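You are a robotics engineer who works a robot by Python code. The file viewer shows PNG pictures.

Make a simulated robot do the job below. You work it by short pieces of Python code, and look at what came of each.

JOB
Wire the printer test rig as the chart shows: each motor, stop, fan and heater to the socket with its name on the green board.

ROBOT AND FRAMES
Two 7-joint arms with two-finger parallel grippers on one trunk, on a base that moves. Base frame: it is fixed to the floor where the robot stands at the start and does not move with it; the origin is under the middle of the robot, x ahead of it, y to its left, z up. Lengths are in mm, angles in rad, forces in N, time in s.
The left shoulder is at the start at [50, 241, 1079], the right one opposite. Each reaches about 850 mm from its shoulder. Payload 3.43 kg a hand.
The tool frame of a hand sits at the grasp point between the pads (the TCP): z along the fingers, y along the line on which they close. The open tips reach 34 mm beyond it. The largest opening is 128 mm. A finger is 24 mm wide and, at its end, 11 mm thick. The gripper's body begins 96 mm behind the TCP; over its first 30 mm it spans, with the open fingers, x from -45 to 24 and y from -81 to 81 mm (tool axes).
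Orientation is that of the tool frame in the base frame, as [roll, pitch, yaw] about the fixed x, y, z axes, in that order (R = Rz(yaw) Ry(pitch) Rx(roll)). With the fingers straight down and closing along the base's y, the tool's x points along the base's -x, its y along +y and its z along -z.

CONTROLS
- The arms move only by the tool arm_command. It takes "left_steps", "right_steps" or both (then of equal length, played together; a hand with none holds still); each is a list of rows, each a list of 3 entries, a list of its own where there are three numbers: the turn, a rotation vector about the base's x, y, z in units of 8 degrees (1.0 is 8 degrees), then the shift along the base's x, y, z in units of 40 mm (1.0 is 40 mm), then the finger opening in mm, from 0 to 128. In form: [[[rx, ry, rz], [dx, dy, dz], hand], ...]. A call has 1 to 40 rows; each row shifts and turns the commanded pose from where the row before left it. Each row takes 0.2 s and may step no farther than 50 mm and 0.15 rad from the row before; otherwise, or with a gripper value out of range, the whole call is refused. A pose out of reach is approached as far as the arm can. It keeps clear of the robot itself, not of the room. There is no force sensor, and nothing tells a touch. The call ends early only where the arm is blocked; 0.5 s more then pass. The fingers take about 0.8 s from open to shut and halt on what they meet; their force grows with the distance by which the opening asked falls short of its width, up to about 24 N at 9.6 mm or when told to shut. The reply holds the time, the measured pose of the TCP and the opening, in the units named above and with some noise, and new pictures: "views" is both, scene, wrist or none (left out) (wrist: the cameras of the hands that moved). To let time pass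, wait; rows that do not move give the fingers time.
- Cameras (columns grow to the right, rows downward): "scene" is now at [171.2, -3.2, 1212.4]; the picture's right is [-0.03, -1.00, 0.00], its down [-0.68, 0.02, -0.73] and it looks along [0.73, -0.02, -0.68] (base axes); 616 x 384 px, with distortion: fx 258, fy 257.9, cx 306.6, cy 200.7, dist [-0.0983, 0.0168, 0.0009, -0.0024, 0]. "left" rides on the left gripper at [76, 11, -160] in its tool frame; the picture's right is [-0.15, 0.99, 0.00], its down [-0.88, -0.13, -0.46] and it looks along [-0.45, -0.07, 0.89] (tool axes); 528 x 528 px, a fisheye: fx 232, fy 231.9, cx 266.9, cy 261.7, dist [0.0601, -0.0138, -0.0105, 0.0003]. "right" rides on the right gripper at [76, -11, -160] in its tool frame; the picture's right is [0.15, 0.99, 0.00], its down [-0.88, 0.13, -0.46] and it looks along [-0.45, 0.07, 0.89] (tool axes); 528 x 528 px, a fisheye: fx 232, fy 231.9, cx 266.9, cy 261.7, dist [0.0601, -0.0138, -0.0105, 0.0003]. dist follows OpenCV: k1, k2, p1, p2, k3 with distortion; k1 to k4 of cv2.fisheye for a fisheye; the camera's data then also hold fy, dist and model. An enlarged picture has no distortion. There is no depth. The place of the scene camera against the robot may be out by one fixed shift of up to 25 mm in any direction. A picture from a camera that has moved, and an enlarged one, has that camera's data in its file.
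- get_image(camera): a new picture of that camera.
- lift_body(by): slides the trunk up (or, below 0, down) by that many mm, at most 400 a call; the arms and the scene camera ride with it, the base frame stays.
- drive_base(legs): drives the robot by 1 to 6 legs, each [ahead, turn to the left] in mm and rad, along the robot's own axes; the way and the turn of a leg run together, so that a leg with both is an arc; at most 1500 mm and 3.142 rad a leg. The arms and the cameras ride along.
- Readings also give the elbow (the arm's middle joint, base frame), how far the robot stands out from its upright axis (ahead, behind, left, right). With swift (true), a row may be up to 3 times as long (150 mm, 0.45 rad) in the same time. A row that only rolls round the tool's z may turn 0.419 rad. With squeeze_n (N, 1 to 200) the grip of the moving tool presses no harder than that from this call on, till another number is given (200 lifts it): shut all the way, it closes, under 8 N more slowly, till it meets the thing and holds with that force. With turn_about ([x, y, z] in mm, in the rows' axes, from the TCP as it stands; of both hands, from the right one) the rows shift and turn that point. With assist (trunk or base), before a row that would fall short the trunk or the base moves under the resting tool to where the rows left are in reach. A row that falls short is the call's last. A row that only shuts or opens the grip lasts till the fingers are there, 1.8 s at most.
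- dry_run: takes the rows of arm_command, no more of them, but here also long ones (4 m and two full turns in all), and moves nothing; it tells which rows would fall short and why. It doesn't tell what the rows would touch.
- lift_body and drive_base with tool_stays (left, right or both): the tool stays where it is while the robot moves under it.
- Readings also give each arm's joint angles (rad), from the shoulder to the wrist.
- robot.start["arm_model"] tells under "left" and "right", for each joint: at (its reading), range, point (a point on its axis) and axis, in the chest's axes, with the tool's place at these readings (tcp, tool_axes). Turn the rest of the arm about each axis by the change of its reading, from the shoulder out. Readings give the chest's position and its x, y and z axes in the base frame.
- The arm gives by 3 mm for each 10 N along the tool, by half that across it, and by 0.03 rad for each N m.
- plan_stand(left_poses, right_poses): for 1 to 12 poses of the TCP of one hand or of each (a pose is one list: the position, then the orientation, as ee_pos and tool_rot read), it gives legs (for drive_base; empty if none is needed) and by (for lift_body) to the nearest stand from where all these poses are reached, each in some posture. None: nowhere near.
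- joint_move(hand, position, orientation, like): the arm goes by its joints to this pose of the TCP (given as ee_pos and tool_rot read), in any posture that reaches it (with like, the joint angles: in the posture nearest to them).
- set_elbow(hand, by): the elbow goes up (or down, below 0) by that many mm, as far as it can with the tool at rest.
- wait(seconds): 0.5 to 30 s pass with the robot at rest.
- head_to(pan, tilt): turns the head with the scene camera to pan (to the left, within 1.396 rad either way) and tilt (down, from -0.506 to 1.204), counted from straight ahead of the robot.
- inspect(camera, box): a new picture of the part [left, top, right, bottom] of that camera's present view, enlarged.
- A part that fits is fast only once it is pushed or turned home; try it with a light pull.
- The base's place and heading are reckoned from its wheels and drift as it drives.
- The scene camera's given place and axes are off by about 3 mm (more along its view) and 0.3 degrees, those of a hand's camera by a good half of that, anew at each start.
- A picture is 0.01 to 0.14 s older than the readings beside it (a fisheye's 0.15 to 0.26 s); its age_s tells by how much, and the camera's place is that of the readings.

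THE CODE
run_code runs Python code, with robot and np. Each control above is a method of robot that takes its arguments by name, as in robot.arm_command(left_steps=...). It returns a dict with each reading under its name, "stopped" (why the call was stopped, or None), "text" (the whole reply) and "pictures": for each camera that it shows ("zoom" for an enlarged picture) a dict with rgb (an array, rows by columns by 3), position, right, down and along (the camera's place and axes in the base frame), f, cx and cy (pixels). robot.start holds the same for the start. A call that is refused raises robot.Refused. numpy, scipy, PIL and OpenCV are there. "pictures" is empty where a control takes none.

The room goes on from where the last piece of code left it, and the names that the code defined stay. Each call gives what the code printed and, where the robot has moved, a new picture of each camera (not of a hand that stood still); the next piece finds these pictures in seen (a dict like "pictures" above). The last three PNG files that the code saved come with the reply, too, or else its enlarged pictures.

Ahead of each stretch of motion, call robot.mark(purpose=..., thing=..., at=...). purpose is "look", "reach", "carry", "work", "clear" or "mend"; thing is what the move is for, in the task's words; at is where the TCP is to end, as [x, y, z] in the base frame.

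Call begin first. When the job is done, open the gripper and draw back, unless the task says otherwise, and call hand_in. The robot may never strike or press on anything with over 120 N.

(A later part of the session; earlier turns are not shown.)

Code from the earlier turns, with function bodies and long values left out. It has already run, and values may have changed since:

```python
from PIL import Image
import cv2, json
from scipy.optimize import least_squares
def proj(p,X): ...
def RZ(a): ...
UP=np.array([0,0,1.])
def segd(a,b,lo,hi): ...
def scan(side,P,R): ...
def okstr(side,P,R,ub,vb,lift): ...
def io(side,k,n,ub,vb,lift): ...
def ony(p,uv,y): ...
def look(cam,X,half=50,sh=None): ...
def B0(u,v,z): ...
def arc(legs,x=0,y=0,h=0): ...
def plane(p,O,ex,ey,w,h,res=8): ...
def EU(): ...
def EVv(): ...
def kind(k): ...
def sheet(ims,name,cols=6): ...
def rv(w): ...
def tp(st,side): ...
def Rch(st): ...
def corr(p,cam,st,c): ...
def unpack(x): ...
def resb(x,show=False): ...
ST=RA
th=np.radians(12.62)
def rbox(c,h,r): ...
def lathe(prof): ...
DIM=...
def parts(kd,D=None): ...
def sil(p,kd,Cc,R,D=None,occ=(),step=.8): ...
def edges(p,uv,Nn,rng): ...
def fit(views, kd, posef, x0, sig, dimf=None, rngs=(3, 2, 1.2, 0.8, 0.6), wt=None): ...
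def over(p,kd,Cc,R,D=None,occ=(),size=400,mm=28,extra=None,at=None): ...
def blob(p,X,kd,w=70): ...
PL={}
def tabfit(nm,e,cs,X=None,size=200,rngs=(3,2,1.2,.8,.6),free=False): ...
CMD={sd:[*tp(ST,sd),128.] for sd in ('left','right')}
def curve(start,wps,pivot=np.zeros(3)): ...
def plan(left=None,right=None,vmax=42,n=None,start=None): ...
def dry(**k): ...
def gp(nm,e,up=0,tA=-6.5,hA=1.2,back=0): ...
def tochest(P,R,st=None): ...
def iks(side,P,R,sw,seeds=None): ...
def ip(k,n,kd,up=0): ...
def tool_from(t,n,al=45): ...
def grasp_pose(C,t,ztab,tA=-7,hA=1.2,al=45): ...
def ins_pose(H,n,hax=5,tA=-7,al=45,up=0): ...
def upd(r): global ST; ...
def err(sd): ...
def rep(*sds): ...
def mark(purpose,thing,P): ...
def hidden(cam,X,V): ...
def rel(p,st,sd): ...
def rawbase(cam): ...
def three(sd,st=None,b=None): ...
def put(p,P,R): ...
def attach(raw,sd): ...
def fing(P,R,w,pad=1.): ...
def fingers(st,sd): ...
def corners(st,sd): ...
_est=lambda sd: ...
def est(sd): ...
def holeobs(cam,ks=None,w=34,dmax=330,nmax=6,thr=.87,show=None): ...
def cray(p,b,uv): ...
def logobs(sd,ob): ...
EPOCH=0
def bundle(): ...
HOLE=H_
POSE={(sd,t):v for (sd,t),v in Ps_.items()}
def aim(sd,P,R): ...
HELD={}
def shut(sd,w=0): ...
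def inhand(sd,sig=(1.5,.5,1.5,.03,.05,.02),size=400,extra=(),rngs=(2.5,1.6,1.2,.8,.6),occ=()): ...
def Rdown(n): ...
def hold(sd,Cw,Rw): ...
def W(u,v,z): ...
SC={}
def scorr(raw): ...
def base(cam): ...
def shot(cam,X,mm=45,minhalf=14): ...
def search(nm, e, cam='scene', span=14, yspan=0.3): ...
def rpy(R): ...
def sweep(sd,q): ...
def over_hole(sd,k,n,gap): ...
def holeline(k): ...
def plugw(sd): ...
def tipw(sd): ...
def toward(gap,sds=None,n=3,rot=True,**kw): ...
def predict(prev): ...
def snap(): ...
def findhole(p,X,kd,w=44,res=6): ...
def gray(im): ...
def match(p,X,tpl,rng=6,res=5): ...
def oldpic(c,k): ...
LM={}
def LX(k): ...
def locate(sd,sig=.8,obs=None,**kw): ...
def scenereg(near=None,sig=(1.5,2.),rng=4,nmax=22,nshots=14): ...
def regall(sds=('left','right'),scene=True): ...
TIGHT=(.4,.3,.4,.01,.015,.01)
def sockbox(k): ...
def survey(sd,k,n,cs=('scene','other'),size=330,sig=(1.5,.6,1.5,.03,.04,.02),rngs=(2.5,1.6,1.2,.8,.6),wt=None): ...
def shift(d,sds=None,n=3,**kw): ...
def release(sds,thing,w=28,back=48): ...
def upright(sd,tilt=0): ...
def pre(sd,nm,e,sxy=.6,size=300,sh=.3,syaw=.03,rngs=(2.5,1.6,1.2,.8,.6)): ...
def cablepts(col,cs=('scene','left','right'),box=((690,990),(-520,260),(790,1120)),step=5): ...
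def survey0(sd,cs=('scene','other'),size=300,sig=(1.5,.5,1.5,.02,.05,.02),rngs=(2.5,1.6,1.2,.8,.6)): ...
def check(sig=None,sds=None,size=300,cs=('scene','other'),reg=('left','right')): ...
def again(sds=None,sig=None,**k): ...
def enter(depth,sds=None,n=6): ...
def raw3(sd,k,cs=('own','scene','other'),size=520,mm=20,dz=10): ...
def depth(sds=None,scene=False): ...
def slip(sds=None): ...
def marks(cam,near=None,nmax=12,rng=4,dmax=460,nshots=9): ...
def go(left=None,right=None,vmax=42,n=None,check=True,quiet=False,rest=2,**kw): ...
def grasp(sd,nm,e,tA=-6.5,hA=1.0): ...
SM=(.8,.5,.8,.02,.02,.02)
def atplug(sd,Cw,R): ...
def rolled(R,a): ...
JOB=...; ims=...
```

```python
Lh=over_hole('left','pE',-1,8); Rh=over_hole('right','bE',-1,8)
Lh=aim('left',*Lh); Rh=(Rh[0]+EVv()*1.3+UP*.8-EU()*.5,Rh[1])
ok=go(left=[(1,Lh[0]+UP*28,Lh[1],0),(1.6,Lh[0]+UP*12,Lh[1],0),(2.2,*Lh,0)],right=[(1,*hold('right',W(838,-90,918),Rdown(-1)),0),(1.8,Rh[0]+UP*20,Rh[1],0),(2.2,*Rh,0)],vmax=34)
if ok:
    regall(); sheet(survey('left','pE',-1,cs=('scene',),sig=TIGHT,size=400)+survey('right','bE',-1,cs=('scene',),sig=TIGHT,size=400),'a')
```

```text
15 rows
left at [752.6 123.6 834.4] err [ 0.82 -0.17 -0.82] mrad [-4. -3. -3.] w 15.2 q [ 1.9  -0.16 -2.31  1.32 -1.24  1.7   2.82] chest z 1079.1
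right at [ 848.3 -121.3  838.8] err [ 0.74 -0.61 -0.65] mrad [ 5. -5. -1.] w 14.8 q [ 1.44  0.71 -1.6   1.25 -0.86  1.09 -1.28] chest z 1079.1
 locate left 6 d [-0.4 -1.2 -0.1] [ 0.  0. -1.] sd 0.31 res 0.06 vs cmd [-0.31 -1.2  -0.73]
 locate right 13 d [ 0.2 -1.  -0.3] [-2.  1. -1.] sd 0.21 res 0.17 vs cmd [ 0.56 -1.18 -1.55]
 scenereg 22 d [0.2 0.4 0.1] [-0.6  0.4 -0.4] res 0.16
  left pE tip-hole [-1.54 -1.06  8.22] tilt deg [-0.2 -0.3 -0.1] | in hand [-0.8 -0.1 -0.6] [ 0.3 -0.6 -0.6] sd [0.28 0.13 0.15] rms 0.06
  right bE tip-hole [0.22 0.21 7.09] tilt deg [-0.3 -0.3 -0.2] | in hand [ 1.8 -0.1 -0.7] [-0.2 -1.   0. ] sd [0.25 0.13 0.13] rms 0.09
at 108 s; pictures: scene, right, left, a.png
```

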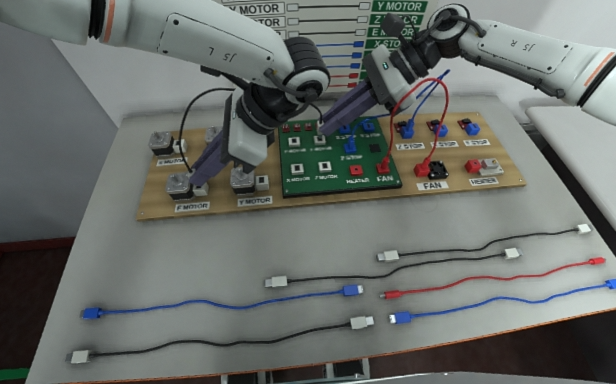

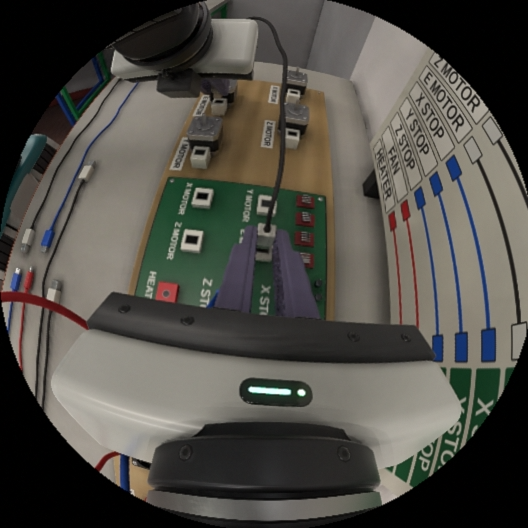

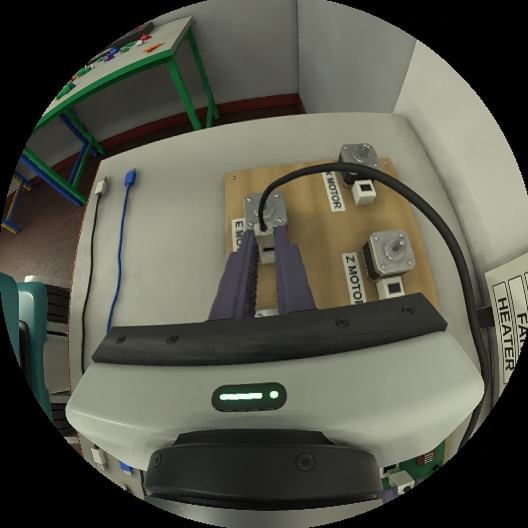

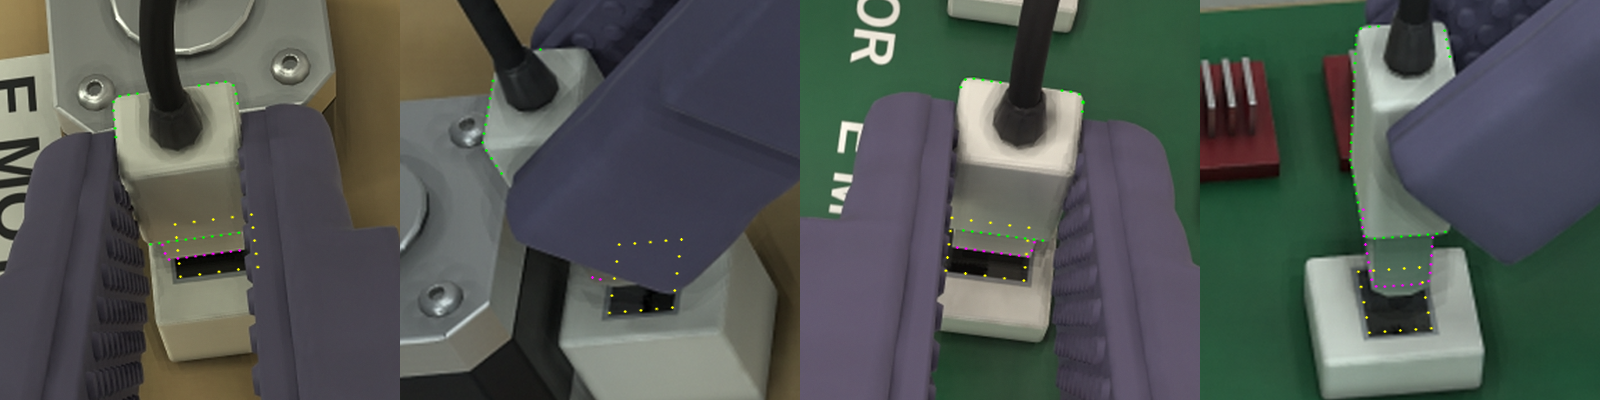

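```python
def enter(depth,sds=None,n=7):
    wp={}
    for sd in sds or JOB:
        k,nn=JOB[sd]; gap=tipw(sd)[2]-HOLE[k][2]; g1=min(gap,3.2)
        P,R=aim(sd,*over_hole(sd,k,nn,0)); wp[sd]=[(2,P+UP*g1,R,0),(3,P+UP*(g1-1.2),R,0),(7,P-UP*depth,R,0)]
    return go(**wp,n=n,quiet=True)
mark('work','E motor lead, plugs into the E MOTOR sockets',over_hole('left','pE',-1,-12)[0])
enter(4); depth()
sheet(raw3('left','pE',cs=('own','scene'),size=380,dz=6)+raw3('right','bE',cs=('own','scene'),size=380,dz=6),'a')
```

```text
locate left 4 d [ 0.4 -1.8 -1.3] [-1.  1. -3.] sd 0.25 res 0.08 vs cmd [ 0.31 -1.02 -0.34]
   left pE tip-hole [ 0.33  0.31 -3.45] w 15.2
 locate right 12 d [ 0.2 -1.  -0.6] [-2.  2. -0.] sd 0.21 res 0.16 vs cmd [ 0.68 -1.46 -1.18]
   right bE tip-hole [-0.08 -0.46 -3.58] w 14.8
at 110 s; pictures: scene, right, left, a.png
```

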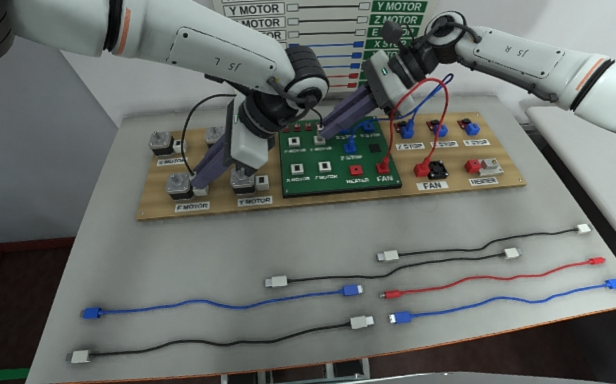

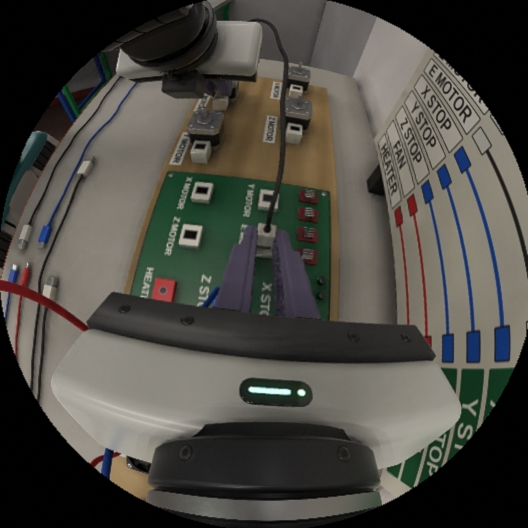

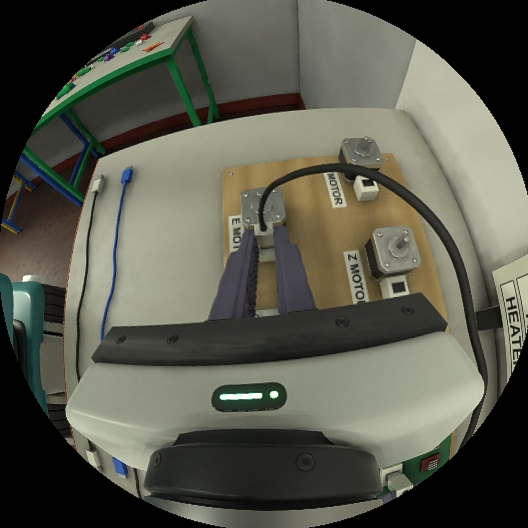

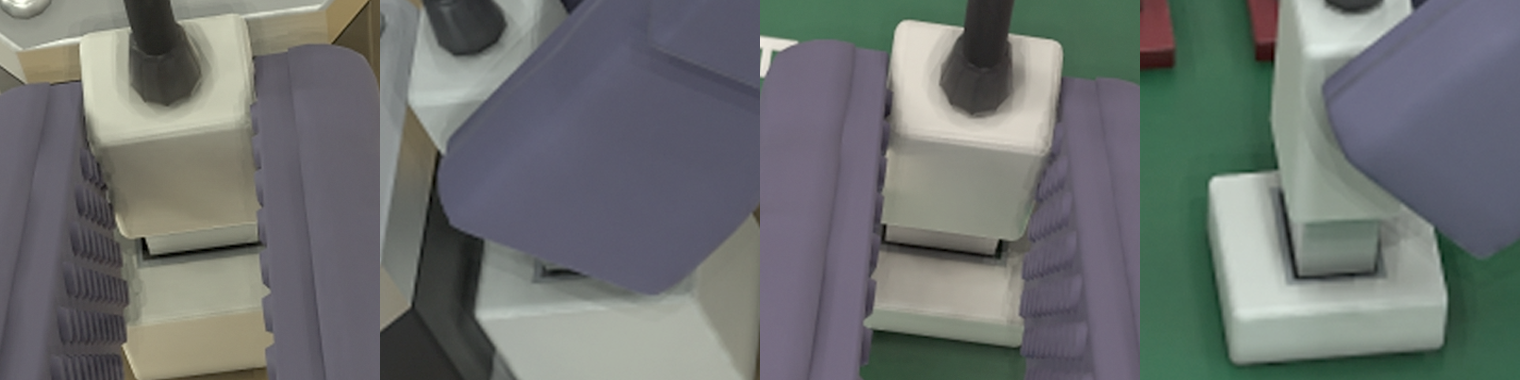

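```python
shift(dict(left=-UP*13.5,right=-UP*13.5),n=6,quiet=True)
depth(); scenereg(); slip()
sheet(raw3('left','pE',cs=('own','scene'),size=380,dz=8)+raw3('right','bE',cs=('own','scene'),size=380,dz=8),'a')
```

```text
locate left 5 d [ 0.8 -0.2 -0.3] [-0.  0. -1.] sd 0.2 res 0.11 vs cmd [ 0.06 -1.34  3.93]
   left pE tip-hole [  0.12   0.4  -12.42] w 15.2
 locate right 12 d [ 0.6 -0.7 -0. ] [-1.  3. -1.] sd 0.21 res 0.1 vs cmd [ 0.73 -1.65  3.52]
   right bE tip-hole [  0.05  -0.29 -12.15] w 14.8
 scenereg 22 d [-0.6  0.2 -0.6] [-0.8 -1.4  0.4] res 0.34
   left rear-face fit [ 0.17 -0.04 -0.13] sd [0.29 0.11 0.13] depth 12.58
   right rear-face fit [-0.41 -0.18  0.15] sd [0.09 0.08 0.07] depth 11.74
at 112 s; pictures: scene, right, left, a.png
```

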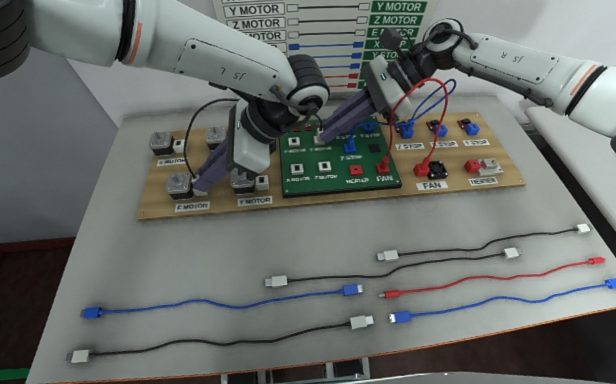

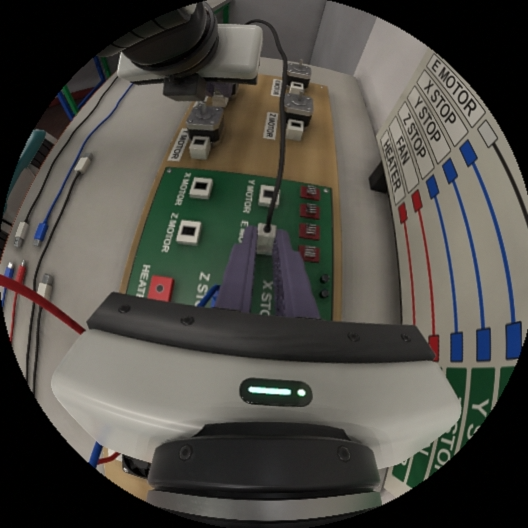

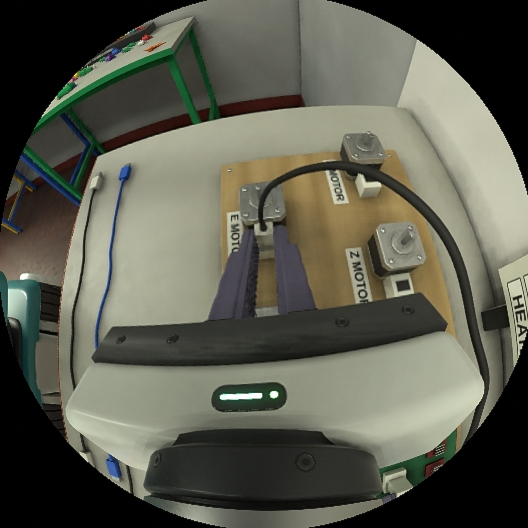

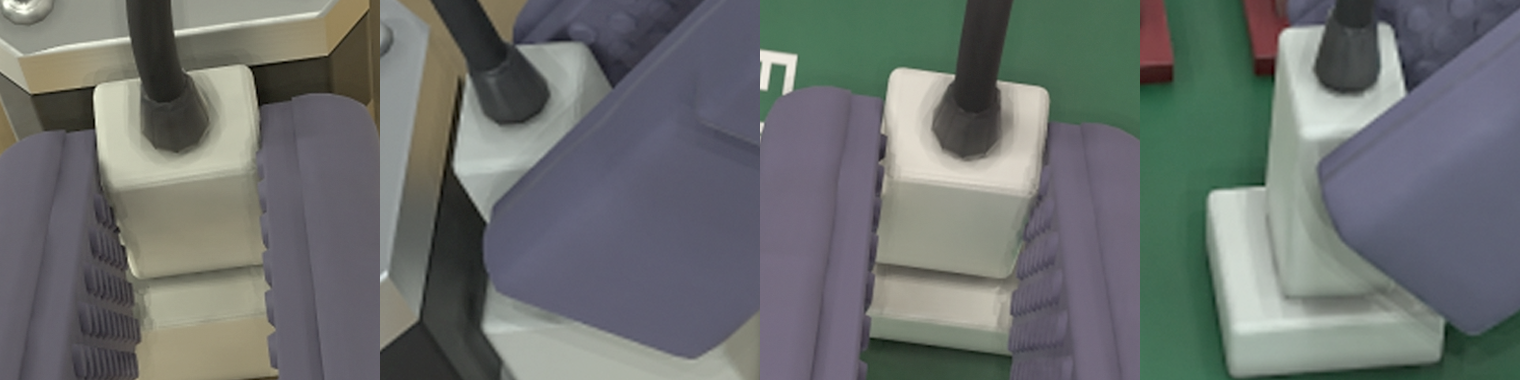

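```python
def pull(d,sds=None):
    sds=list(sds or JOB); z0={sd:tipw(sd)[2] for sd in sds}
    shift({sd:UP*d[sd] for sd in sds},n=3,quiet=True); depth(sds)
    dz={sd:round(tipw(sd)[2]-z0[sd],2) for sd in sds}; print('moved',dz); return max(dz.values())<.8
if pull(dict(left=6.6,right=7)):
    release(['left','right'],'E motor lead',back=58)
Image.new('RGB',(8,8)).save('a.png')
```

```text
locate left 5 d [-0.5 -1.4 -0.7] [ 0.  1. -2.] sd 0.21 res 0.17 vs cmd [ 0.18 -0.89 -2.04]
   left pE tip-hole [  0.05   0.24 -12.18] w 15.2
 locate right 12 d [-0.4 -0.6 -0.8] [-1.  3. -1.] sd 0.21 res 0.14 vs cmd [ 0.87 -1.06 -3.49]
   right bE tip-hole [  0.02  -0.38 -12.59] w 14.8
moved {'left': np.float64(0.23), 'right': np.float64(-0.43)}
at 115 s; pictures: scene, right, left, a.png
```

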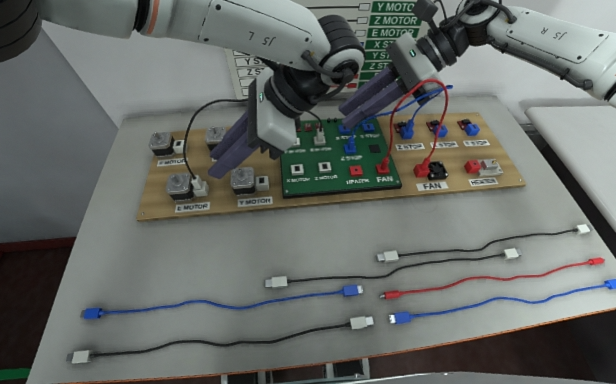

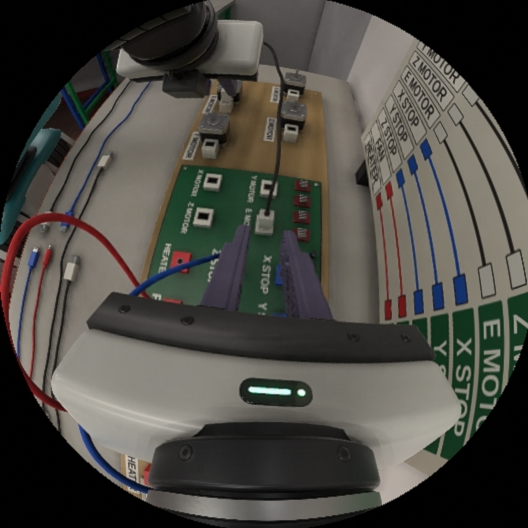

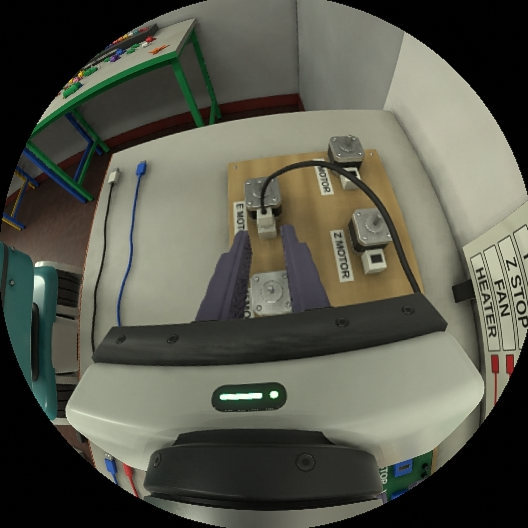

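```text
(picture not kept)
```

```python
P,R,_=CMD['left']; Pr,Rr,_=CMD['right']
mark('reach','X motor lead (black), right plug',gp('W1',1)[0])
ok=go(left=[(.7,W(660,110,885),rolled(R,-.6),28),(1.5,W(610,210,885),rolled(R,-1.8),26),(2.1,W(590,290,880),rv(-EU()*.4)@rolled(R,-2.7),26),(2.6,W(575,330,875),upright('left',0),26)],
      right=[(.6,W(835,-168,948),Rr,28),(1.5,W(680,-165,945),Rr,26),(2.6,W(586,-125,870),upright('right',10),26)],rest=0)
if ok:
    r=robot.drive_base(legs=[[-100,0]]); ST0=ST; upd(r); print(ST0['robot x, y, heading'],ST['robot x, y, heading']); rep()
```

```text
30 rows
left at [576.  329.2 874.4] err [ 1.04 -0.8  -0.6 ] mrad [-1.  2. -1.] w 26.0 q [ 2.2   1.52 -2.08  2.44 -1.45  1.63 -0.64] chest z 1078.6
right at [ 587.  -126.2  868.9] err [ 1.01 -1.2  -1.1 ] mrad [-1. -1. -1.] w 26.2 q [ 1.9   0.54 -1.8   2.28 -1.37  1.52  0.1 ] chest z 1078.6
[281.7, 72.6, 0.204] [187.9, 52.2, 0.204]
left at [477.1 328.8 875.5] err [-97.93  -1.19   0.5 ] mrad [-0. -3. -0.] w 26.0 q [ 2.2   1.52 -2.08  2.44 -1.45  1.63 -0.64] chest z 1078.9
right at [ 488.9 -125.8  869.1] err [-97.06  -0.76  -0.9 ] mrad [-0. -3.  1.] w 26.2 q [ 1.9   0.54 -1.8   2.28 -1.37  1.52  0.1 ] chest z 1078.9
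at 123 s; pictures: scene, right, left
```

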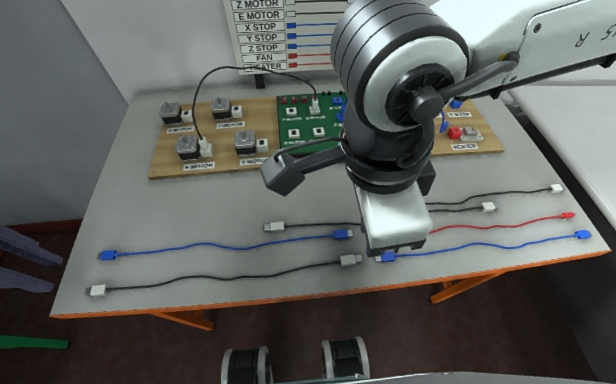

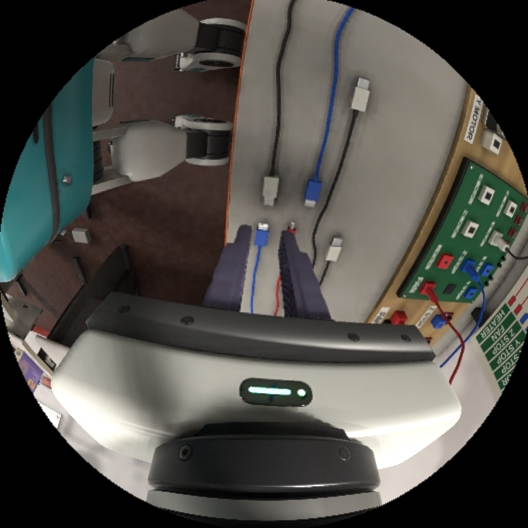

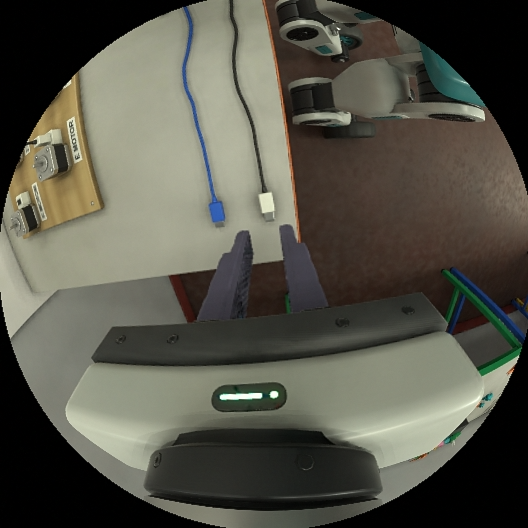

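```python
def rode(S0_):
    dR=Rch(ST)@Rch(S0_).T; a=np.r_[S0_['robot x, y, heading'][:2],0]; b=np.r_[ST['robot x, y, heading'][:2],0]
    for sd in CMD: CMD[sd][0]=dR@(CMD[sd][0]-a)+b; CMD[sd][1]=dR@CMD[sd][1]
TO=np.zeros(3)
def T(X,pt=None):
    X=np.array(X,float); 
    if pt is None: pt=X.ndim==1 and X[2]>500
    return (X-(TO if pt else 0))@RZ(th)
def W(u,v,z): return RZ(th)@[u,v,z]+TO
def movemap(d,a,c):
    global th,TO,EPOCH
    f=lambda X:RZ(a)@(X-c)+c+[d[0],d[1],0]
    for k in HOLE: HOLE[k]=f(HOLE[k])
    for k in LM: LM[k][0]=f(LM[k][0])
    for k in PL: PL[k]=(f(PL[k][0]),PL[k][1]+a)
    TO=f(TO); th+=a; EPOCH+=1; SC.pop(ST['t'],None)
    for sd in CMD: POSE.pop((sd,ST['t']),None)
def remap(rng=10,hands=True):
    for rg in (rng,4):
        SC.pop(ST['t'],None); ob=marks('scene',W(800,-120,780),24,rg,nshots=16); c=np.mean([LX(o[0]) for o in ob],0)
        def rs(x): return np.concatenate([(RZ(x[2]/1000)@(LX(k)-c)+c+[x[0],x[1],0]-LX(k)-d)[:2] for k,p,uv,d,_ in ob])
        o=least_squares(rs,np.zeros(3),loss='soft_l1',f_scale=.5); print(' remap',len(ob),o.x.round(2),'res',np.median(abs(o.fun)).round(2)); movemap(o.x[:2],o.x[2]/1000,c)
        if abs(o.x).max()<2.5: break
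    if hands:
        ds=[np.zeros(3)]
        for sd in CMD:
            if len(locate(sd,sig=1.5))>=4: ds+=[est(sd)[0]-_est(sd)[0]]*2
        movemap(-np.mean(ds,0),0,c)
    scenereg(sig=(2,2.)); x,y,h=ST['robot x, y, heading']; print(' base at',T([x,y,0],True)[:2].round(1),'heading',np.degrees(h-th).round(2))
rode(ST0); upd(robot.wait(seconds=.5)); remap()
for sd in CMD: locate(sd,sig=1.2)
sheet([search('W1',0,'left',span=5,yspan=.08),search('W1',0,'scene',span=5,yspan=.08),search('W1',1,'scene',span=5,yspan=.08),search('W1',1,'right',span=5,yspan=.08)],'a')
```

```text
remap 23 [ 0.68 -0.15  0.71] res 0.08
 locate left 4 d [-0.4  0.3 -0.2] [-0.  0.  0.] sd 0.63 res 0.03 vs cmd [-1.97  0.18 -0.11]
 locate right 12 d [-0.4 -0.  -0.3] [-3.  2. -3.] sd 0.4 res 0.24 vs cmd [-1.8  -0.15 -1.28]
 scenereg 18 d [ 0.  -0.3  0.2] [ 0.1 -0.2  0.4] res 0.19
 base at [193.5  10.8] heading -0.97
 locate left 4 d [ 0.1  0.1 -0.3] [-0.  0. -0.] sd 0.6 res 0.08 vs cmd [-1.5   0.02 -0.21]
 locate right 12 d [-0.1 -0.1 -0.3] [-3.  2. -3.] sd 0.4 res 0.23 vs cmd [-1.45 -0.23 -1.24]
W1 0 ['left'] [474.35 315.18 755.3 ] yaw 91.8 zt 749.35 rms 0.07
W1 0 ['scene'] [473.91 315.17 755.3 ] yaw 91.5 zt 749.35 rms 0.08
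W1 1 ['scene'] [ 487.08 -105.15  755.3 ] yaw -88.0 zt 749.35 rms 0.09
W1 1 ['right'] [ 487.14 -104.93  755.3 ] yaw -88.4 zt 749.35 rms 0.1
at 124 s; pictures: scene, a.png
```

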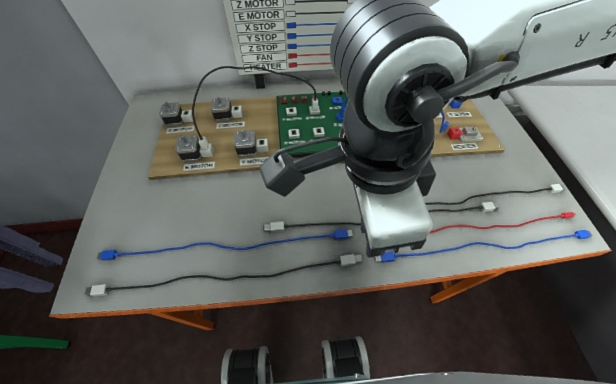

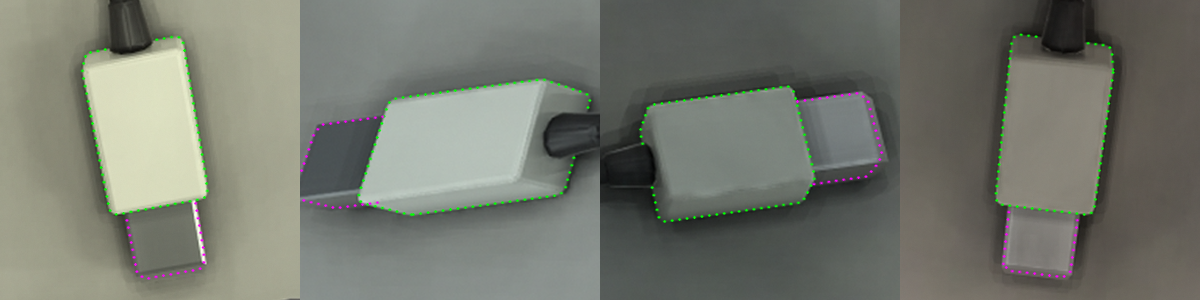

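```python
def first(sd,nm,e,hA):
    P,R=aim(sd,*gp(nm,e,up=24,back=4)); g=26
    if not go(**{sd:[(1,P+UP*22,R,g),(1.4,P,R,g)]},quiet=True): return False,[]
    locate(sd,sig=1.); im=pre(sd,nm,e,sh=.5,sxy=.4); return True,[im]
ok,ims=first('right','W1',1,1.2)
if ok and abs(T(est('right')[0]-CMD['right'][0])).max()<3.5 and grasp('right','W1',1,hA=1.2):
    ims+=inhand('right',size=300,sig=SM)
    P,R=CMD['right'][:2]; R1=hold('right',W(535,-35,815),Rdown(-1)); Pl,Rl=aim('left',*gp('W1',0,up=24,back=4)); Pw,Rw,_=CMD['left']
    mark('reach','X motor lead (black), left plug',gp('W1',0)[0])
    ok=go(right=[(.3,P+UP*28+EVv()*10,R,0),(1.6,*R1,0)],left=[(.8,Pw,Rw,26),(1.7,Pl+UP*35+EVv()*10,Rl,26),(2.1,Pl,Rl,26)])
    if ok:
        locate('left'); ims+=[search('W1',0,'left',span=12,yspan=.15),pre('left','W1',0,sxy=3)]
sheet(ims,'a')
```

```text
locate right 11 d [-0.4 -0.8  0.7] [-4.  0. -1.] sd 0.32 res 0.18 vs cmd [-2.64 -0.14 -1.05]
 pre W1 1 plug d [-0.11  0.09] yaw d 0.1 hand d [ 0.17 -0.14  0.03] rms 0.05
 grasp right W1 w 14.8 err [-2.7  0.2 -0.9]
 inhand right step [ 0.51 -0.08  0.12] [-0.   3.7  0.1] total [ 0.51 -0.08  0.12] [-0.   3.7  0.1] sd [0.7  0.23 0.36] [1.  0.5 1.1] rms 0.2
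23 rows
left at [474.9 289.9 805.5] err [-1.34  0.67 -1.34] mrad [-2.  3.  2.] w 26.0 q [ 1.82  0.47 -2.23  2.3  -1.57  1.78  0.24] chest z 1076.3
right at [533.2 -62.3 837.8] err [-1.89 -1.1  -1.49] mrad [-0.  3.  0.] w 14.8 q [ 1.54  1.02 -1.77  2.23 -1.37  0.75 -0.53] chest z 1076.3
 locate left 0 d [0. 0. 0.] [0. 0. 0.] sd 0.8 res None vs cmd [-1.89  0.53 -0.41]
W1 0 ['left'] [477.76 318.21 755.3 ] yaw 99.4 zt 749.35 rms 0.09
 pre W1 0 plug d [-0.04 -0.2 ] yaw d -0.0 hand d [ 0.    0.   -0.14] rms 0.09
at 133 s; pictures: scene, right, left, a.png
```

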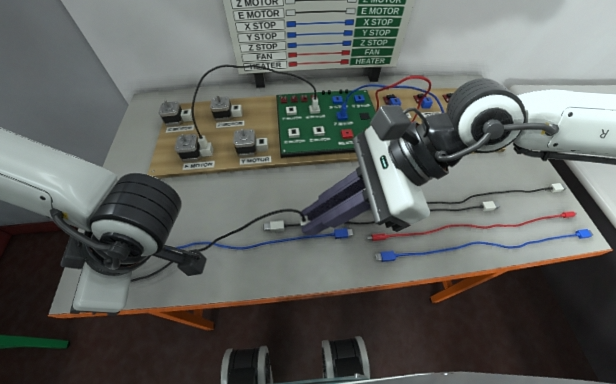

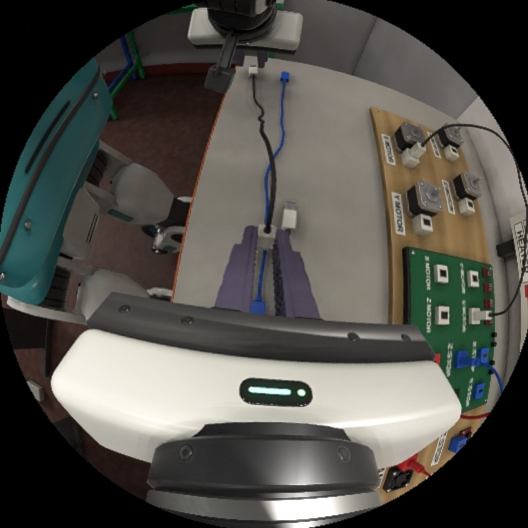

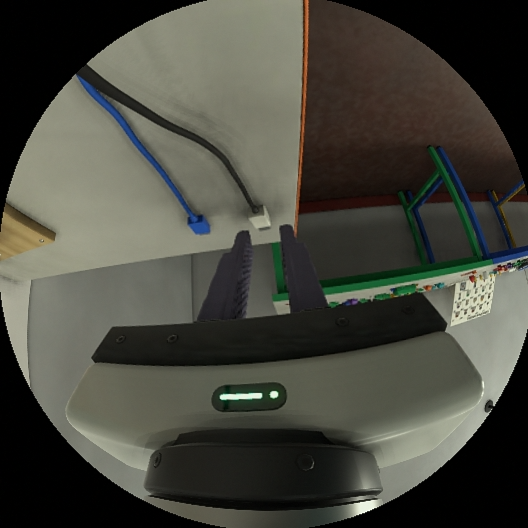

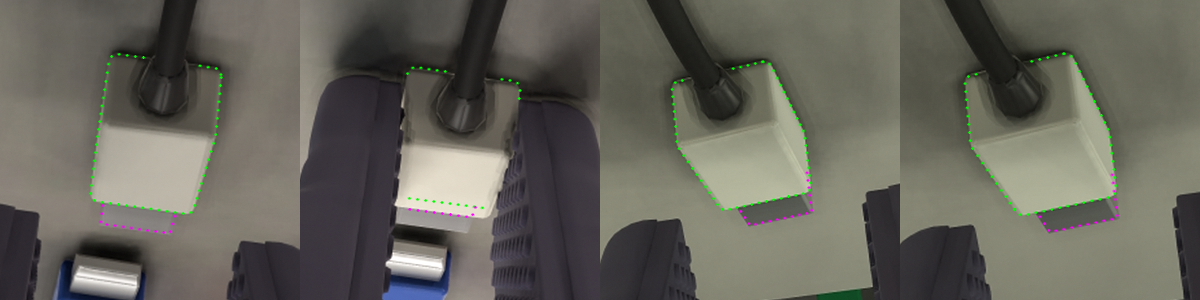

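```python
h=HELD['right'];h['C']=h['C0'].copy();h['R']=h['R0'].copy()
SM=(.6,.4,.6,.015,.008,.015)
ims=[]
if grasp('left','W1',0,hA=1.1):
    ims+=inhand('left',size=300,sig=SM,rngs=(1.6,1.2,.8,.6))
    JOB=dict(left=('pX',-1),right=('bX',-1))
    P,R=CMD['left'][:2]; Pr,Rr,_=CMD['right']
    mark('carry','X motor lead (black)',over_hole('left','pX',-1,8)[0])
    ok=go(left=[(.3,P+UP*28-EVv()*14,R,0),(1.1,*atplug('left',W(525,255,825),rolled(R,1.0)),0),(1.9,*atplug('left',W(575,222,865),rolled(R,2.1)),0),(2.7,*hold('left',W(615,212,900),Rdown(-1)),0)],
          right=[(.3,Pr,Rr,0),(2.7,*hold('right',W(535,-45,880),Rdown(-1)),0)])
sheet(ims,'a')
```

```text
grasp left W1 w 14.9 err [-2.7  1.5 -0.4]
 inhand left step [-0.14 -0.05 -0.1 ] [ 0.5 -0.2 -0.7] total [-0.14 -0.05 -0.1 ] [ 0.5 -0.2 -0.7] sd [0.52 0.15 0.25] [0.7 0.3 0.6] rms 0.09
29 rows
left at [613.6 184.4 922.5] err [-1.4   0.26  0.68] mrad [2. 3. 4.] w 14.9 q [ 2.16  0.07 -2.24  1.67 -1.18  1.75  2.85] chest z 1078.0
right at [532.2 -73.  900.3] err [-2.77 -0.23 -1.76] mrad [ 3.  3. -1.] w 14.8 q [ 1.62  1.11 -1.67  2.26 -1.16  0.83 -0.61] chest z 1078.0
at 141 s; pictures: scene, right, left, a.png
```

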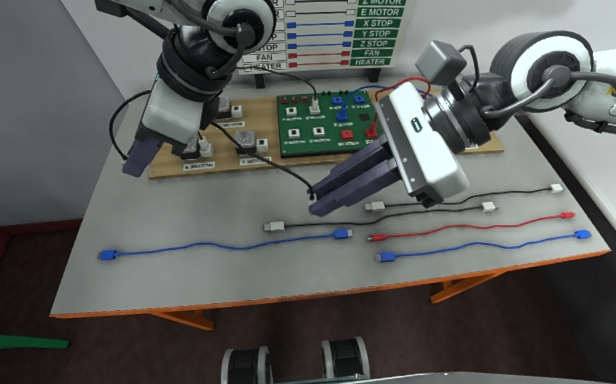

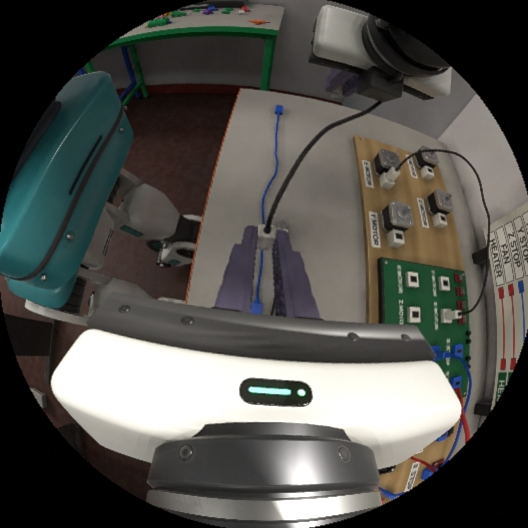

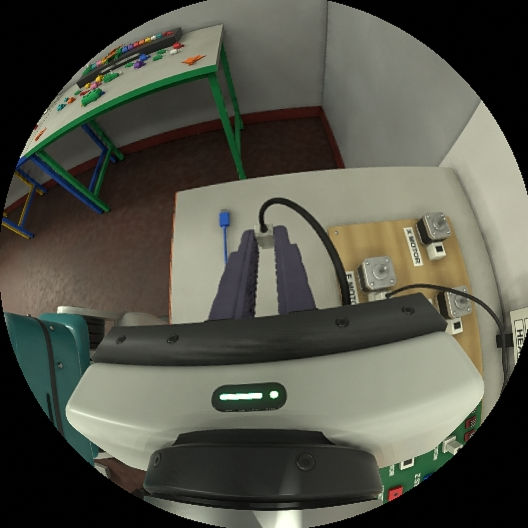

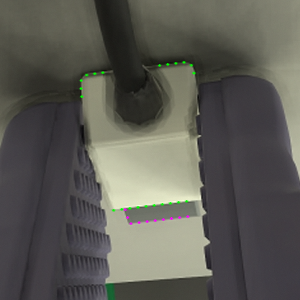

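```python
def trace(p,pts): return [(p,uv) for uv in pts]
def carve(col,cs,box,step=4):
    G=np.stack(np.meshgrid(*[np.arange(a,b,step) for a,b in box],indexing='ij'),-1).reshape(-1,3).astype(float); X=G@RZ(th).T+TO; ok=np.ones(len(X),bool)
    for c in cs:
        p=base(c) if isinstance(c,str) else c; f=p['rgb'].astype(float); r_,g_,b_=f[...,0],f[...,1],f[...,2]
        if col=='K': g=f.mean(2); m=(cv2.morphologyEx(g,cv2.MORPH_BLACKHAT,np.ones((9,9)))>.3*cv2.blur(g,(9,9)))&(g<75)
        else: m={'R':(r_>1.7*g_+12)&(r_>1.5*b_),'B':(b_>1.7*r_+15)&(b_>1.25*g_)}[col]
        m=cv2.dilate(m.astype(np.uint8),np.ones((2,2),np.uint8))
        i=np.flatnonzero(ok); fr=(X[i]-p['position'])@p['along']>20; ok[i[~fr]]=False; i=i[fr]; uv=np.round(proj(p,X[i])).astype(int); H,W_=m.shape
        ins=(uv[:,0]>=0)&(uv[:,0]<W_)&(uv[:,1]>=0)&(uv[:,1]<H); ok[i[~ins]]=False; ok[i[ins]]=m[uv[ins,1],uv[ins,0]]>0
    return G[ok]
regall()
ims=survey0('left',cs=('other',),size=300,sig=(.7,.4,.7,.02,.015,.02))+survey0('right',cs=('scene',),size=300,sig=(.7,.4,.7,.02,.015,.02))
sheet(ims,'a',cols=4)
G=carve('K',('left','right'),((745,990),(-100,220),(830,1000)))
for v in range(-100,220,40):
    s_=G[(G[:,1]>=v)&(G[:,1]<v+40)]
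    if len(s_): print(v,len(s_),np.median(s_,0),s_.min(0),s_.max(0))
```

```text
locate left 4 d [-0.2 -0.7 -0.4] [ 0.  1. -3.] sd 0.49 res 0.02 vs cmd [-2.07 -1.8  -0.55]
 locate right 13 d [0.1 0.6 1.1] [-5.  1. -3.] sd 0.31 res 0.16 vs cmd [-2.08 -0.59 -1.21]
 scenereg 22 d [-0.   0.1 -0.2] [-0.3 -0.7 -0.1] res 0.16
  left in hand [-0.4  0.   0. ] [ 0.9 -0.7 -0.6] sd [0.37 0.16 0.28] rms 0.09
  right in hand [ 0.3 -0.1  1.1] [-0.1 -1.3  0. ] sd [0.37 0.2  0.19] rms 0.12
-100 3406 [825. -80. 886.] [ 745. -100.  830.] [989. -64. 986.]
-60 2377 [825. -44. 902.] [745. -60. 830.] [989. -24. 990.]
-20 1010 [861.  -8. 886.] [745. -20. 830.] [977.  16. 998.]
20 329 [877.  36. 878.] [745.  20. 830.] [973.  56. 958.]
60 235 [845.  72. 898.] [801.  60. 830.] [957.  96. 926.]
100 187 [789. 124. 894.] [745. 100. 830.] [857. 136. 918.]
140 190 [781. 148. 848.] [749. 140. 830.] [813. 156. 890.]
180 72 [827. 204. 838.] [789. 184. 830.] [845. 216. 998.]
at 141 s; pictures: a.png
```

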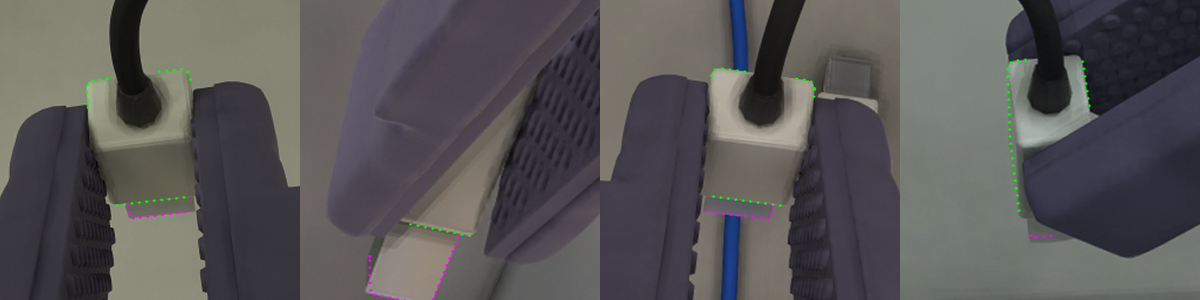

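```python
def drive(legs):
    S_=ST; r=robot.drive_base(legs=legs); upd(r); rode(S_); upd(robot.wait(seconds=.5)); print(S_['robot x, y, heading'],'->',ST['robot x, y, heading'])
drive([[101,0.01]]); remap()
regall(scene=False)
G=carve('R',('scene','left','right'),((680,900),(-400,-150),(830,1000)),3); print('red',len(G),G.min(0) if len(G) else 0,G.max(0) if len(G) else 0)
G=carve('B',('scene','right'),((760,960),(-400,-130),(840,1000)),3); print('blue',len(G))
sheet(survey0('right',cs=('scene',),size=400,sig=(1,.4,1,.02,.025,.02)),'a')
```

```text
[187.4, 52.1, 0.204] -> [282.5, 71.2, 0.217]
 remap 22 [-0.51  0.83  0.43] res 0.05
 locate left 3 d [ 0.3 -1.  -0.5] [-0.  0. -0.] sd 0.74 res 0.02 vs cmd [ 3.91 -1.71 -0.33]
 locate right 12 d [-0.2 -0.2 -0.3] [-3.  1. -3.] sd 0.32 res 0.2 vs cmd [ 3.21 -0.46 -0.9 ]
 scenereg 17 d [ 0.3  0.2 -0.1] [-0.5  0.2  0.5] res 0.11
 base at [290.5   7.6] heading -0.25
 locate left 3 d [ 0.3 -0.8 -0.3] [-1. -0. -1.] sd 0.59 res 0.03 vs cmd [ 3.94 -1.48 -0.15]
 locate right 12 d [-0.1 -0.  -0.3] [-3.  1. -3.] sd 0.3 res 0.2 vs cmd [ 3.35 -0.3  -0.87]
Traceback (most recent call last):
  File "code75", line 5, in <module>
    G=carve('R',('scene','left','right'),((680,900),(-400,-150),(830,1000)),3); print('red',len(G),G.min(0) if len(G) else 0,G.max(0) if len(G) else 0)
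  File "code74", line 9, in carve
    i=np.flatnonzero(ok); fr=(X[i]-p['position'])@p['along']>20; ok[i[~fr]]=False; i=i[fr]; uv=np.round(proj(p,X[i])).astype(int); H,W_=m.shape
                                                                                                        ~~~~^^^^^^^^
  File "code3", line 19, in proj
    if m=='fisheye': uv=cv2.fisheye.distortPoints(n.reshape(-1,1,2),Km(p),np.array(p['dist'],float)).reshape(-1,2)
                        ^^^^^^^^^^^^^^^^^^^^^^^^^^^^^^^^^^^^^^^^^^^^^^^^^^^^^^^^^^^^^^^^^^^^^^^^^^^^^^^^^^^^
AttributeError: 'NoneType' object has no attribute 'reshape'
at 142 s; pictures: scene, right, left, 1157_zoom.png, 1158_zoom.png, 1159_zoom.png
```

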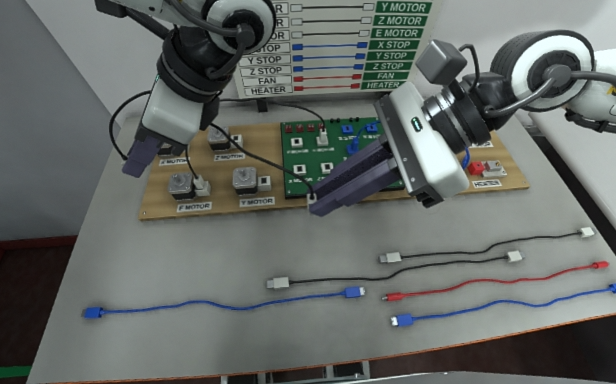

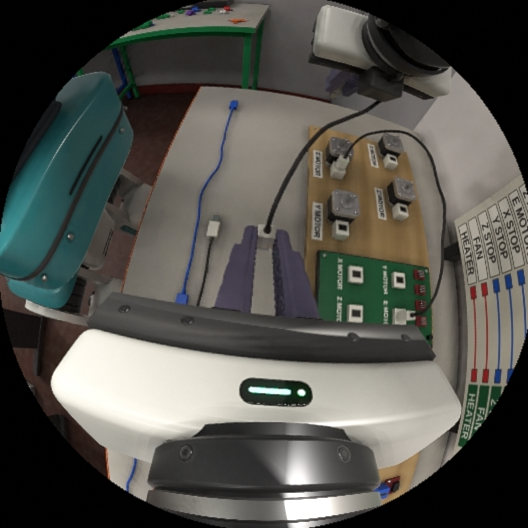

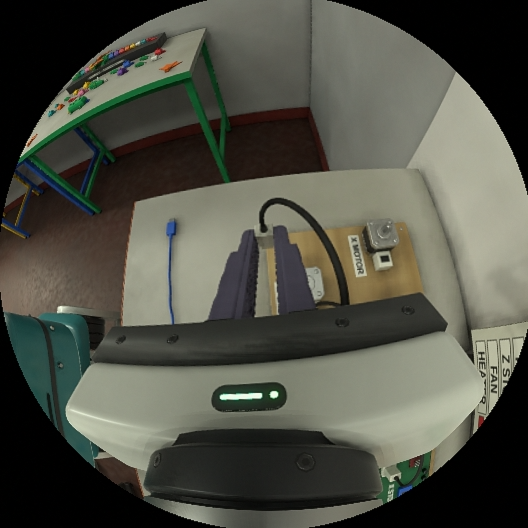

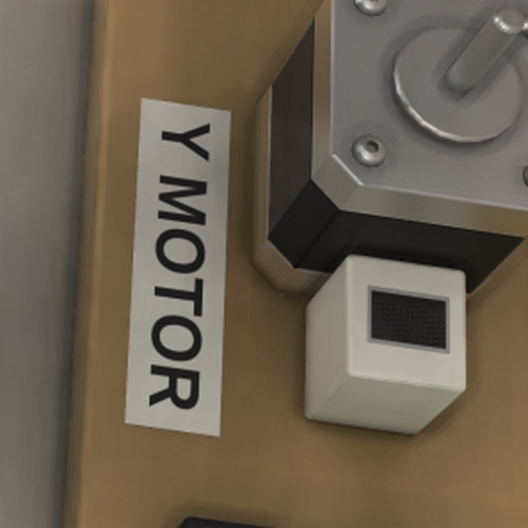

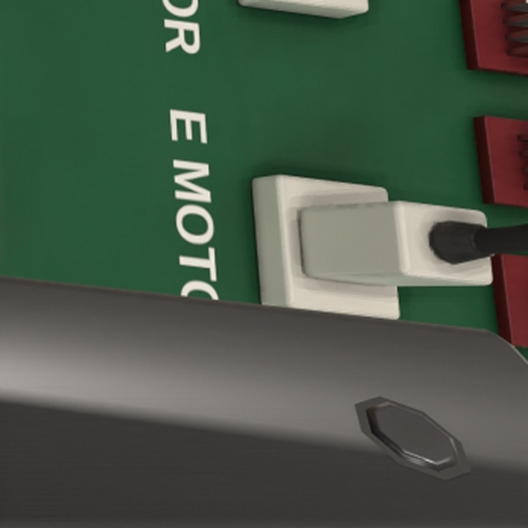

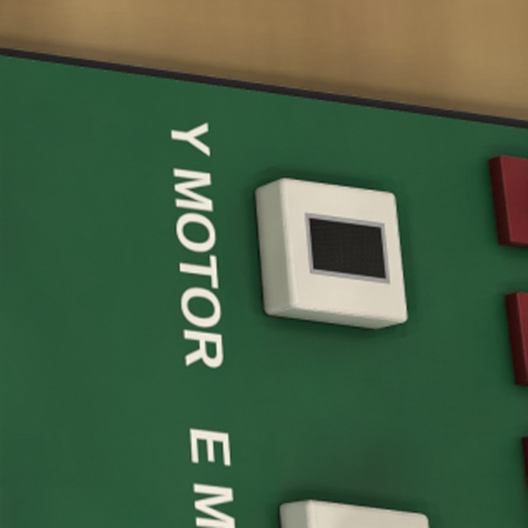

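```python
def hov(sd,gap=10): return aim(sd,*over_hole(sd,*JOB[sd],gap))
def hoverto(zl,zr,gap=10,dl=(0,0),dr=(0,0),vmax=36):
    wp={}
    for sd,z,d in(('left',zl,dl),('right',zr,dr)):
        if z is None: continue
        P,R=hov(sd,gap); u,v,_=T(HOLE[JOB[sd][0]]); wp[sd]=[(1,*aim(sd,*hold(sd,W(u+d[0],v+d[1],z),Rdown(JOB[sd][1]))),0),(1.8,P+UP*18,R,0),(2.2,P,R,0)]
    return go(**wp,vmax=vmax)
if hoverto(895,895,dl=(-15,0),dr=(-12,0)):
    regall(); sheet(survey('left','pX',-1,cs=('scene',),sig=TIGHT,size=400)+survey('right','bX',-1,cs=('scene',),sig=(1,.4,1,.02,.02,.02),size=400),'a')
```

```text
15 rows
left at [873.7 184.3 837.8] err [ 4.31 -1.35  1.1 ] mrad [ 1.  2. -1.] w 14.9 q [ 1.68 -0.14 -2.27  0.73 -1.51  1.76  2.36] chest z 1080.0
right at [772.5 -65.3 838.1] err [ 2.72 -0.31 -1.67] mrad [  2.  -0. -11.] w 14.8 q [ 1.42  0.82 -1.62  1.68 -1.02  0.87 -1.  ] chest z 1080.0
 locate left 0 d [0. 0. 0.] [0. 0. 0.] sd 0.8 res None vs cmd [ 3.53 -0.44  0.55]
 locate right 14 d [ 0.4 -0.9 -0.8] [-2.  2. -1.] sd 0.19 res 0.25 vs cmd [ 3.99 -0.26 -2.72]
 scenereg 22 d [0.3 0.1 0.1] [0.1 0.4 0.1] res 0.13
  left pX tip-hole [-0.45  0.75 10.5 ] tilt deg [ 0. -0. -0.] | in hand [-0.4 -0.1  0.1] [ 0.9 -0.6 -0.7] sd [0.3  0.13 0.17] rms 0.14
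  right bX tip-hole [ 0.64 -0.18  8.46] tilt deg [-0.  -0.1 -0.4] | in hand [ 0.  -0.1  1.3] [ 0.1 -1.5  0.1] sd [0.35 0.15 0.17] rms 0.07
at 146 s; pictures: scene, right, left, a.png
```

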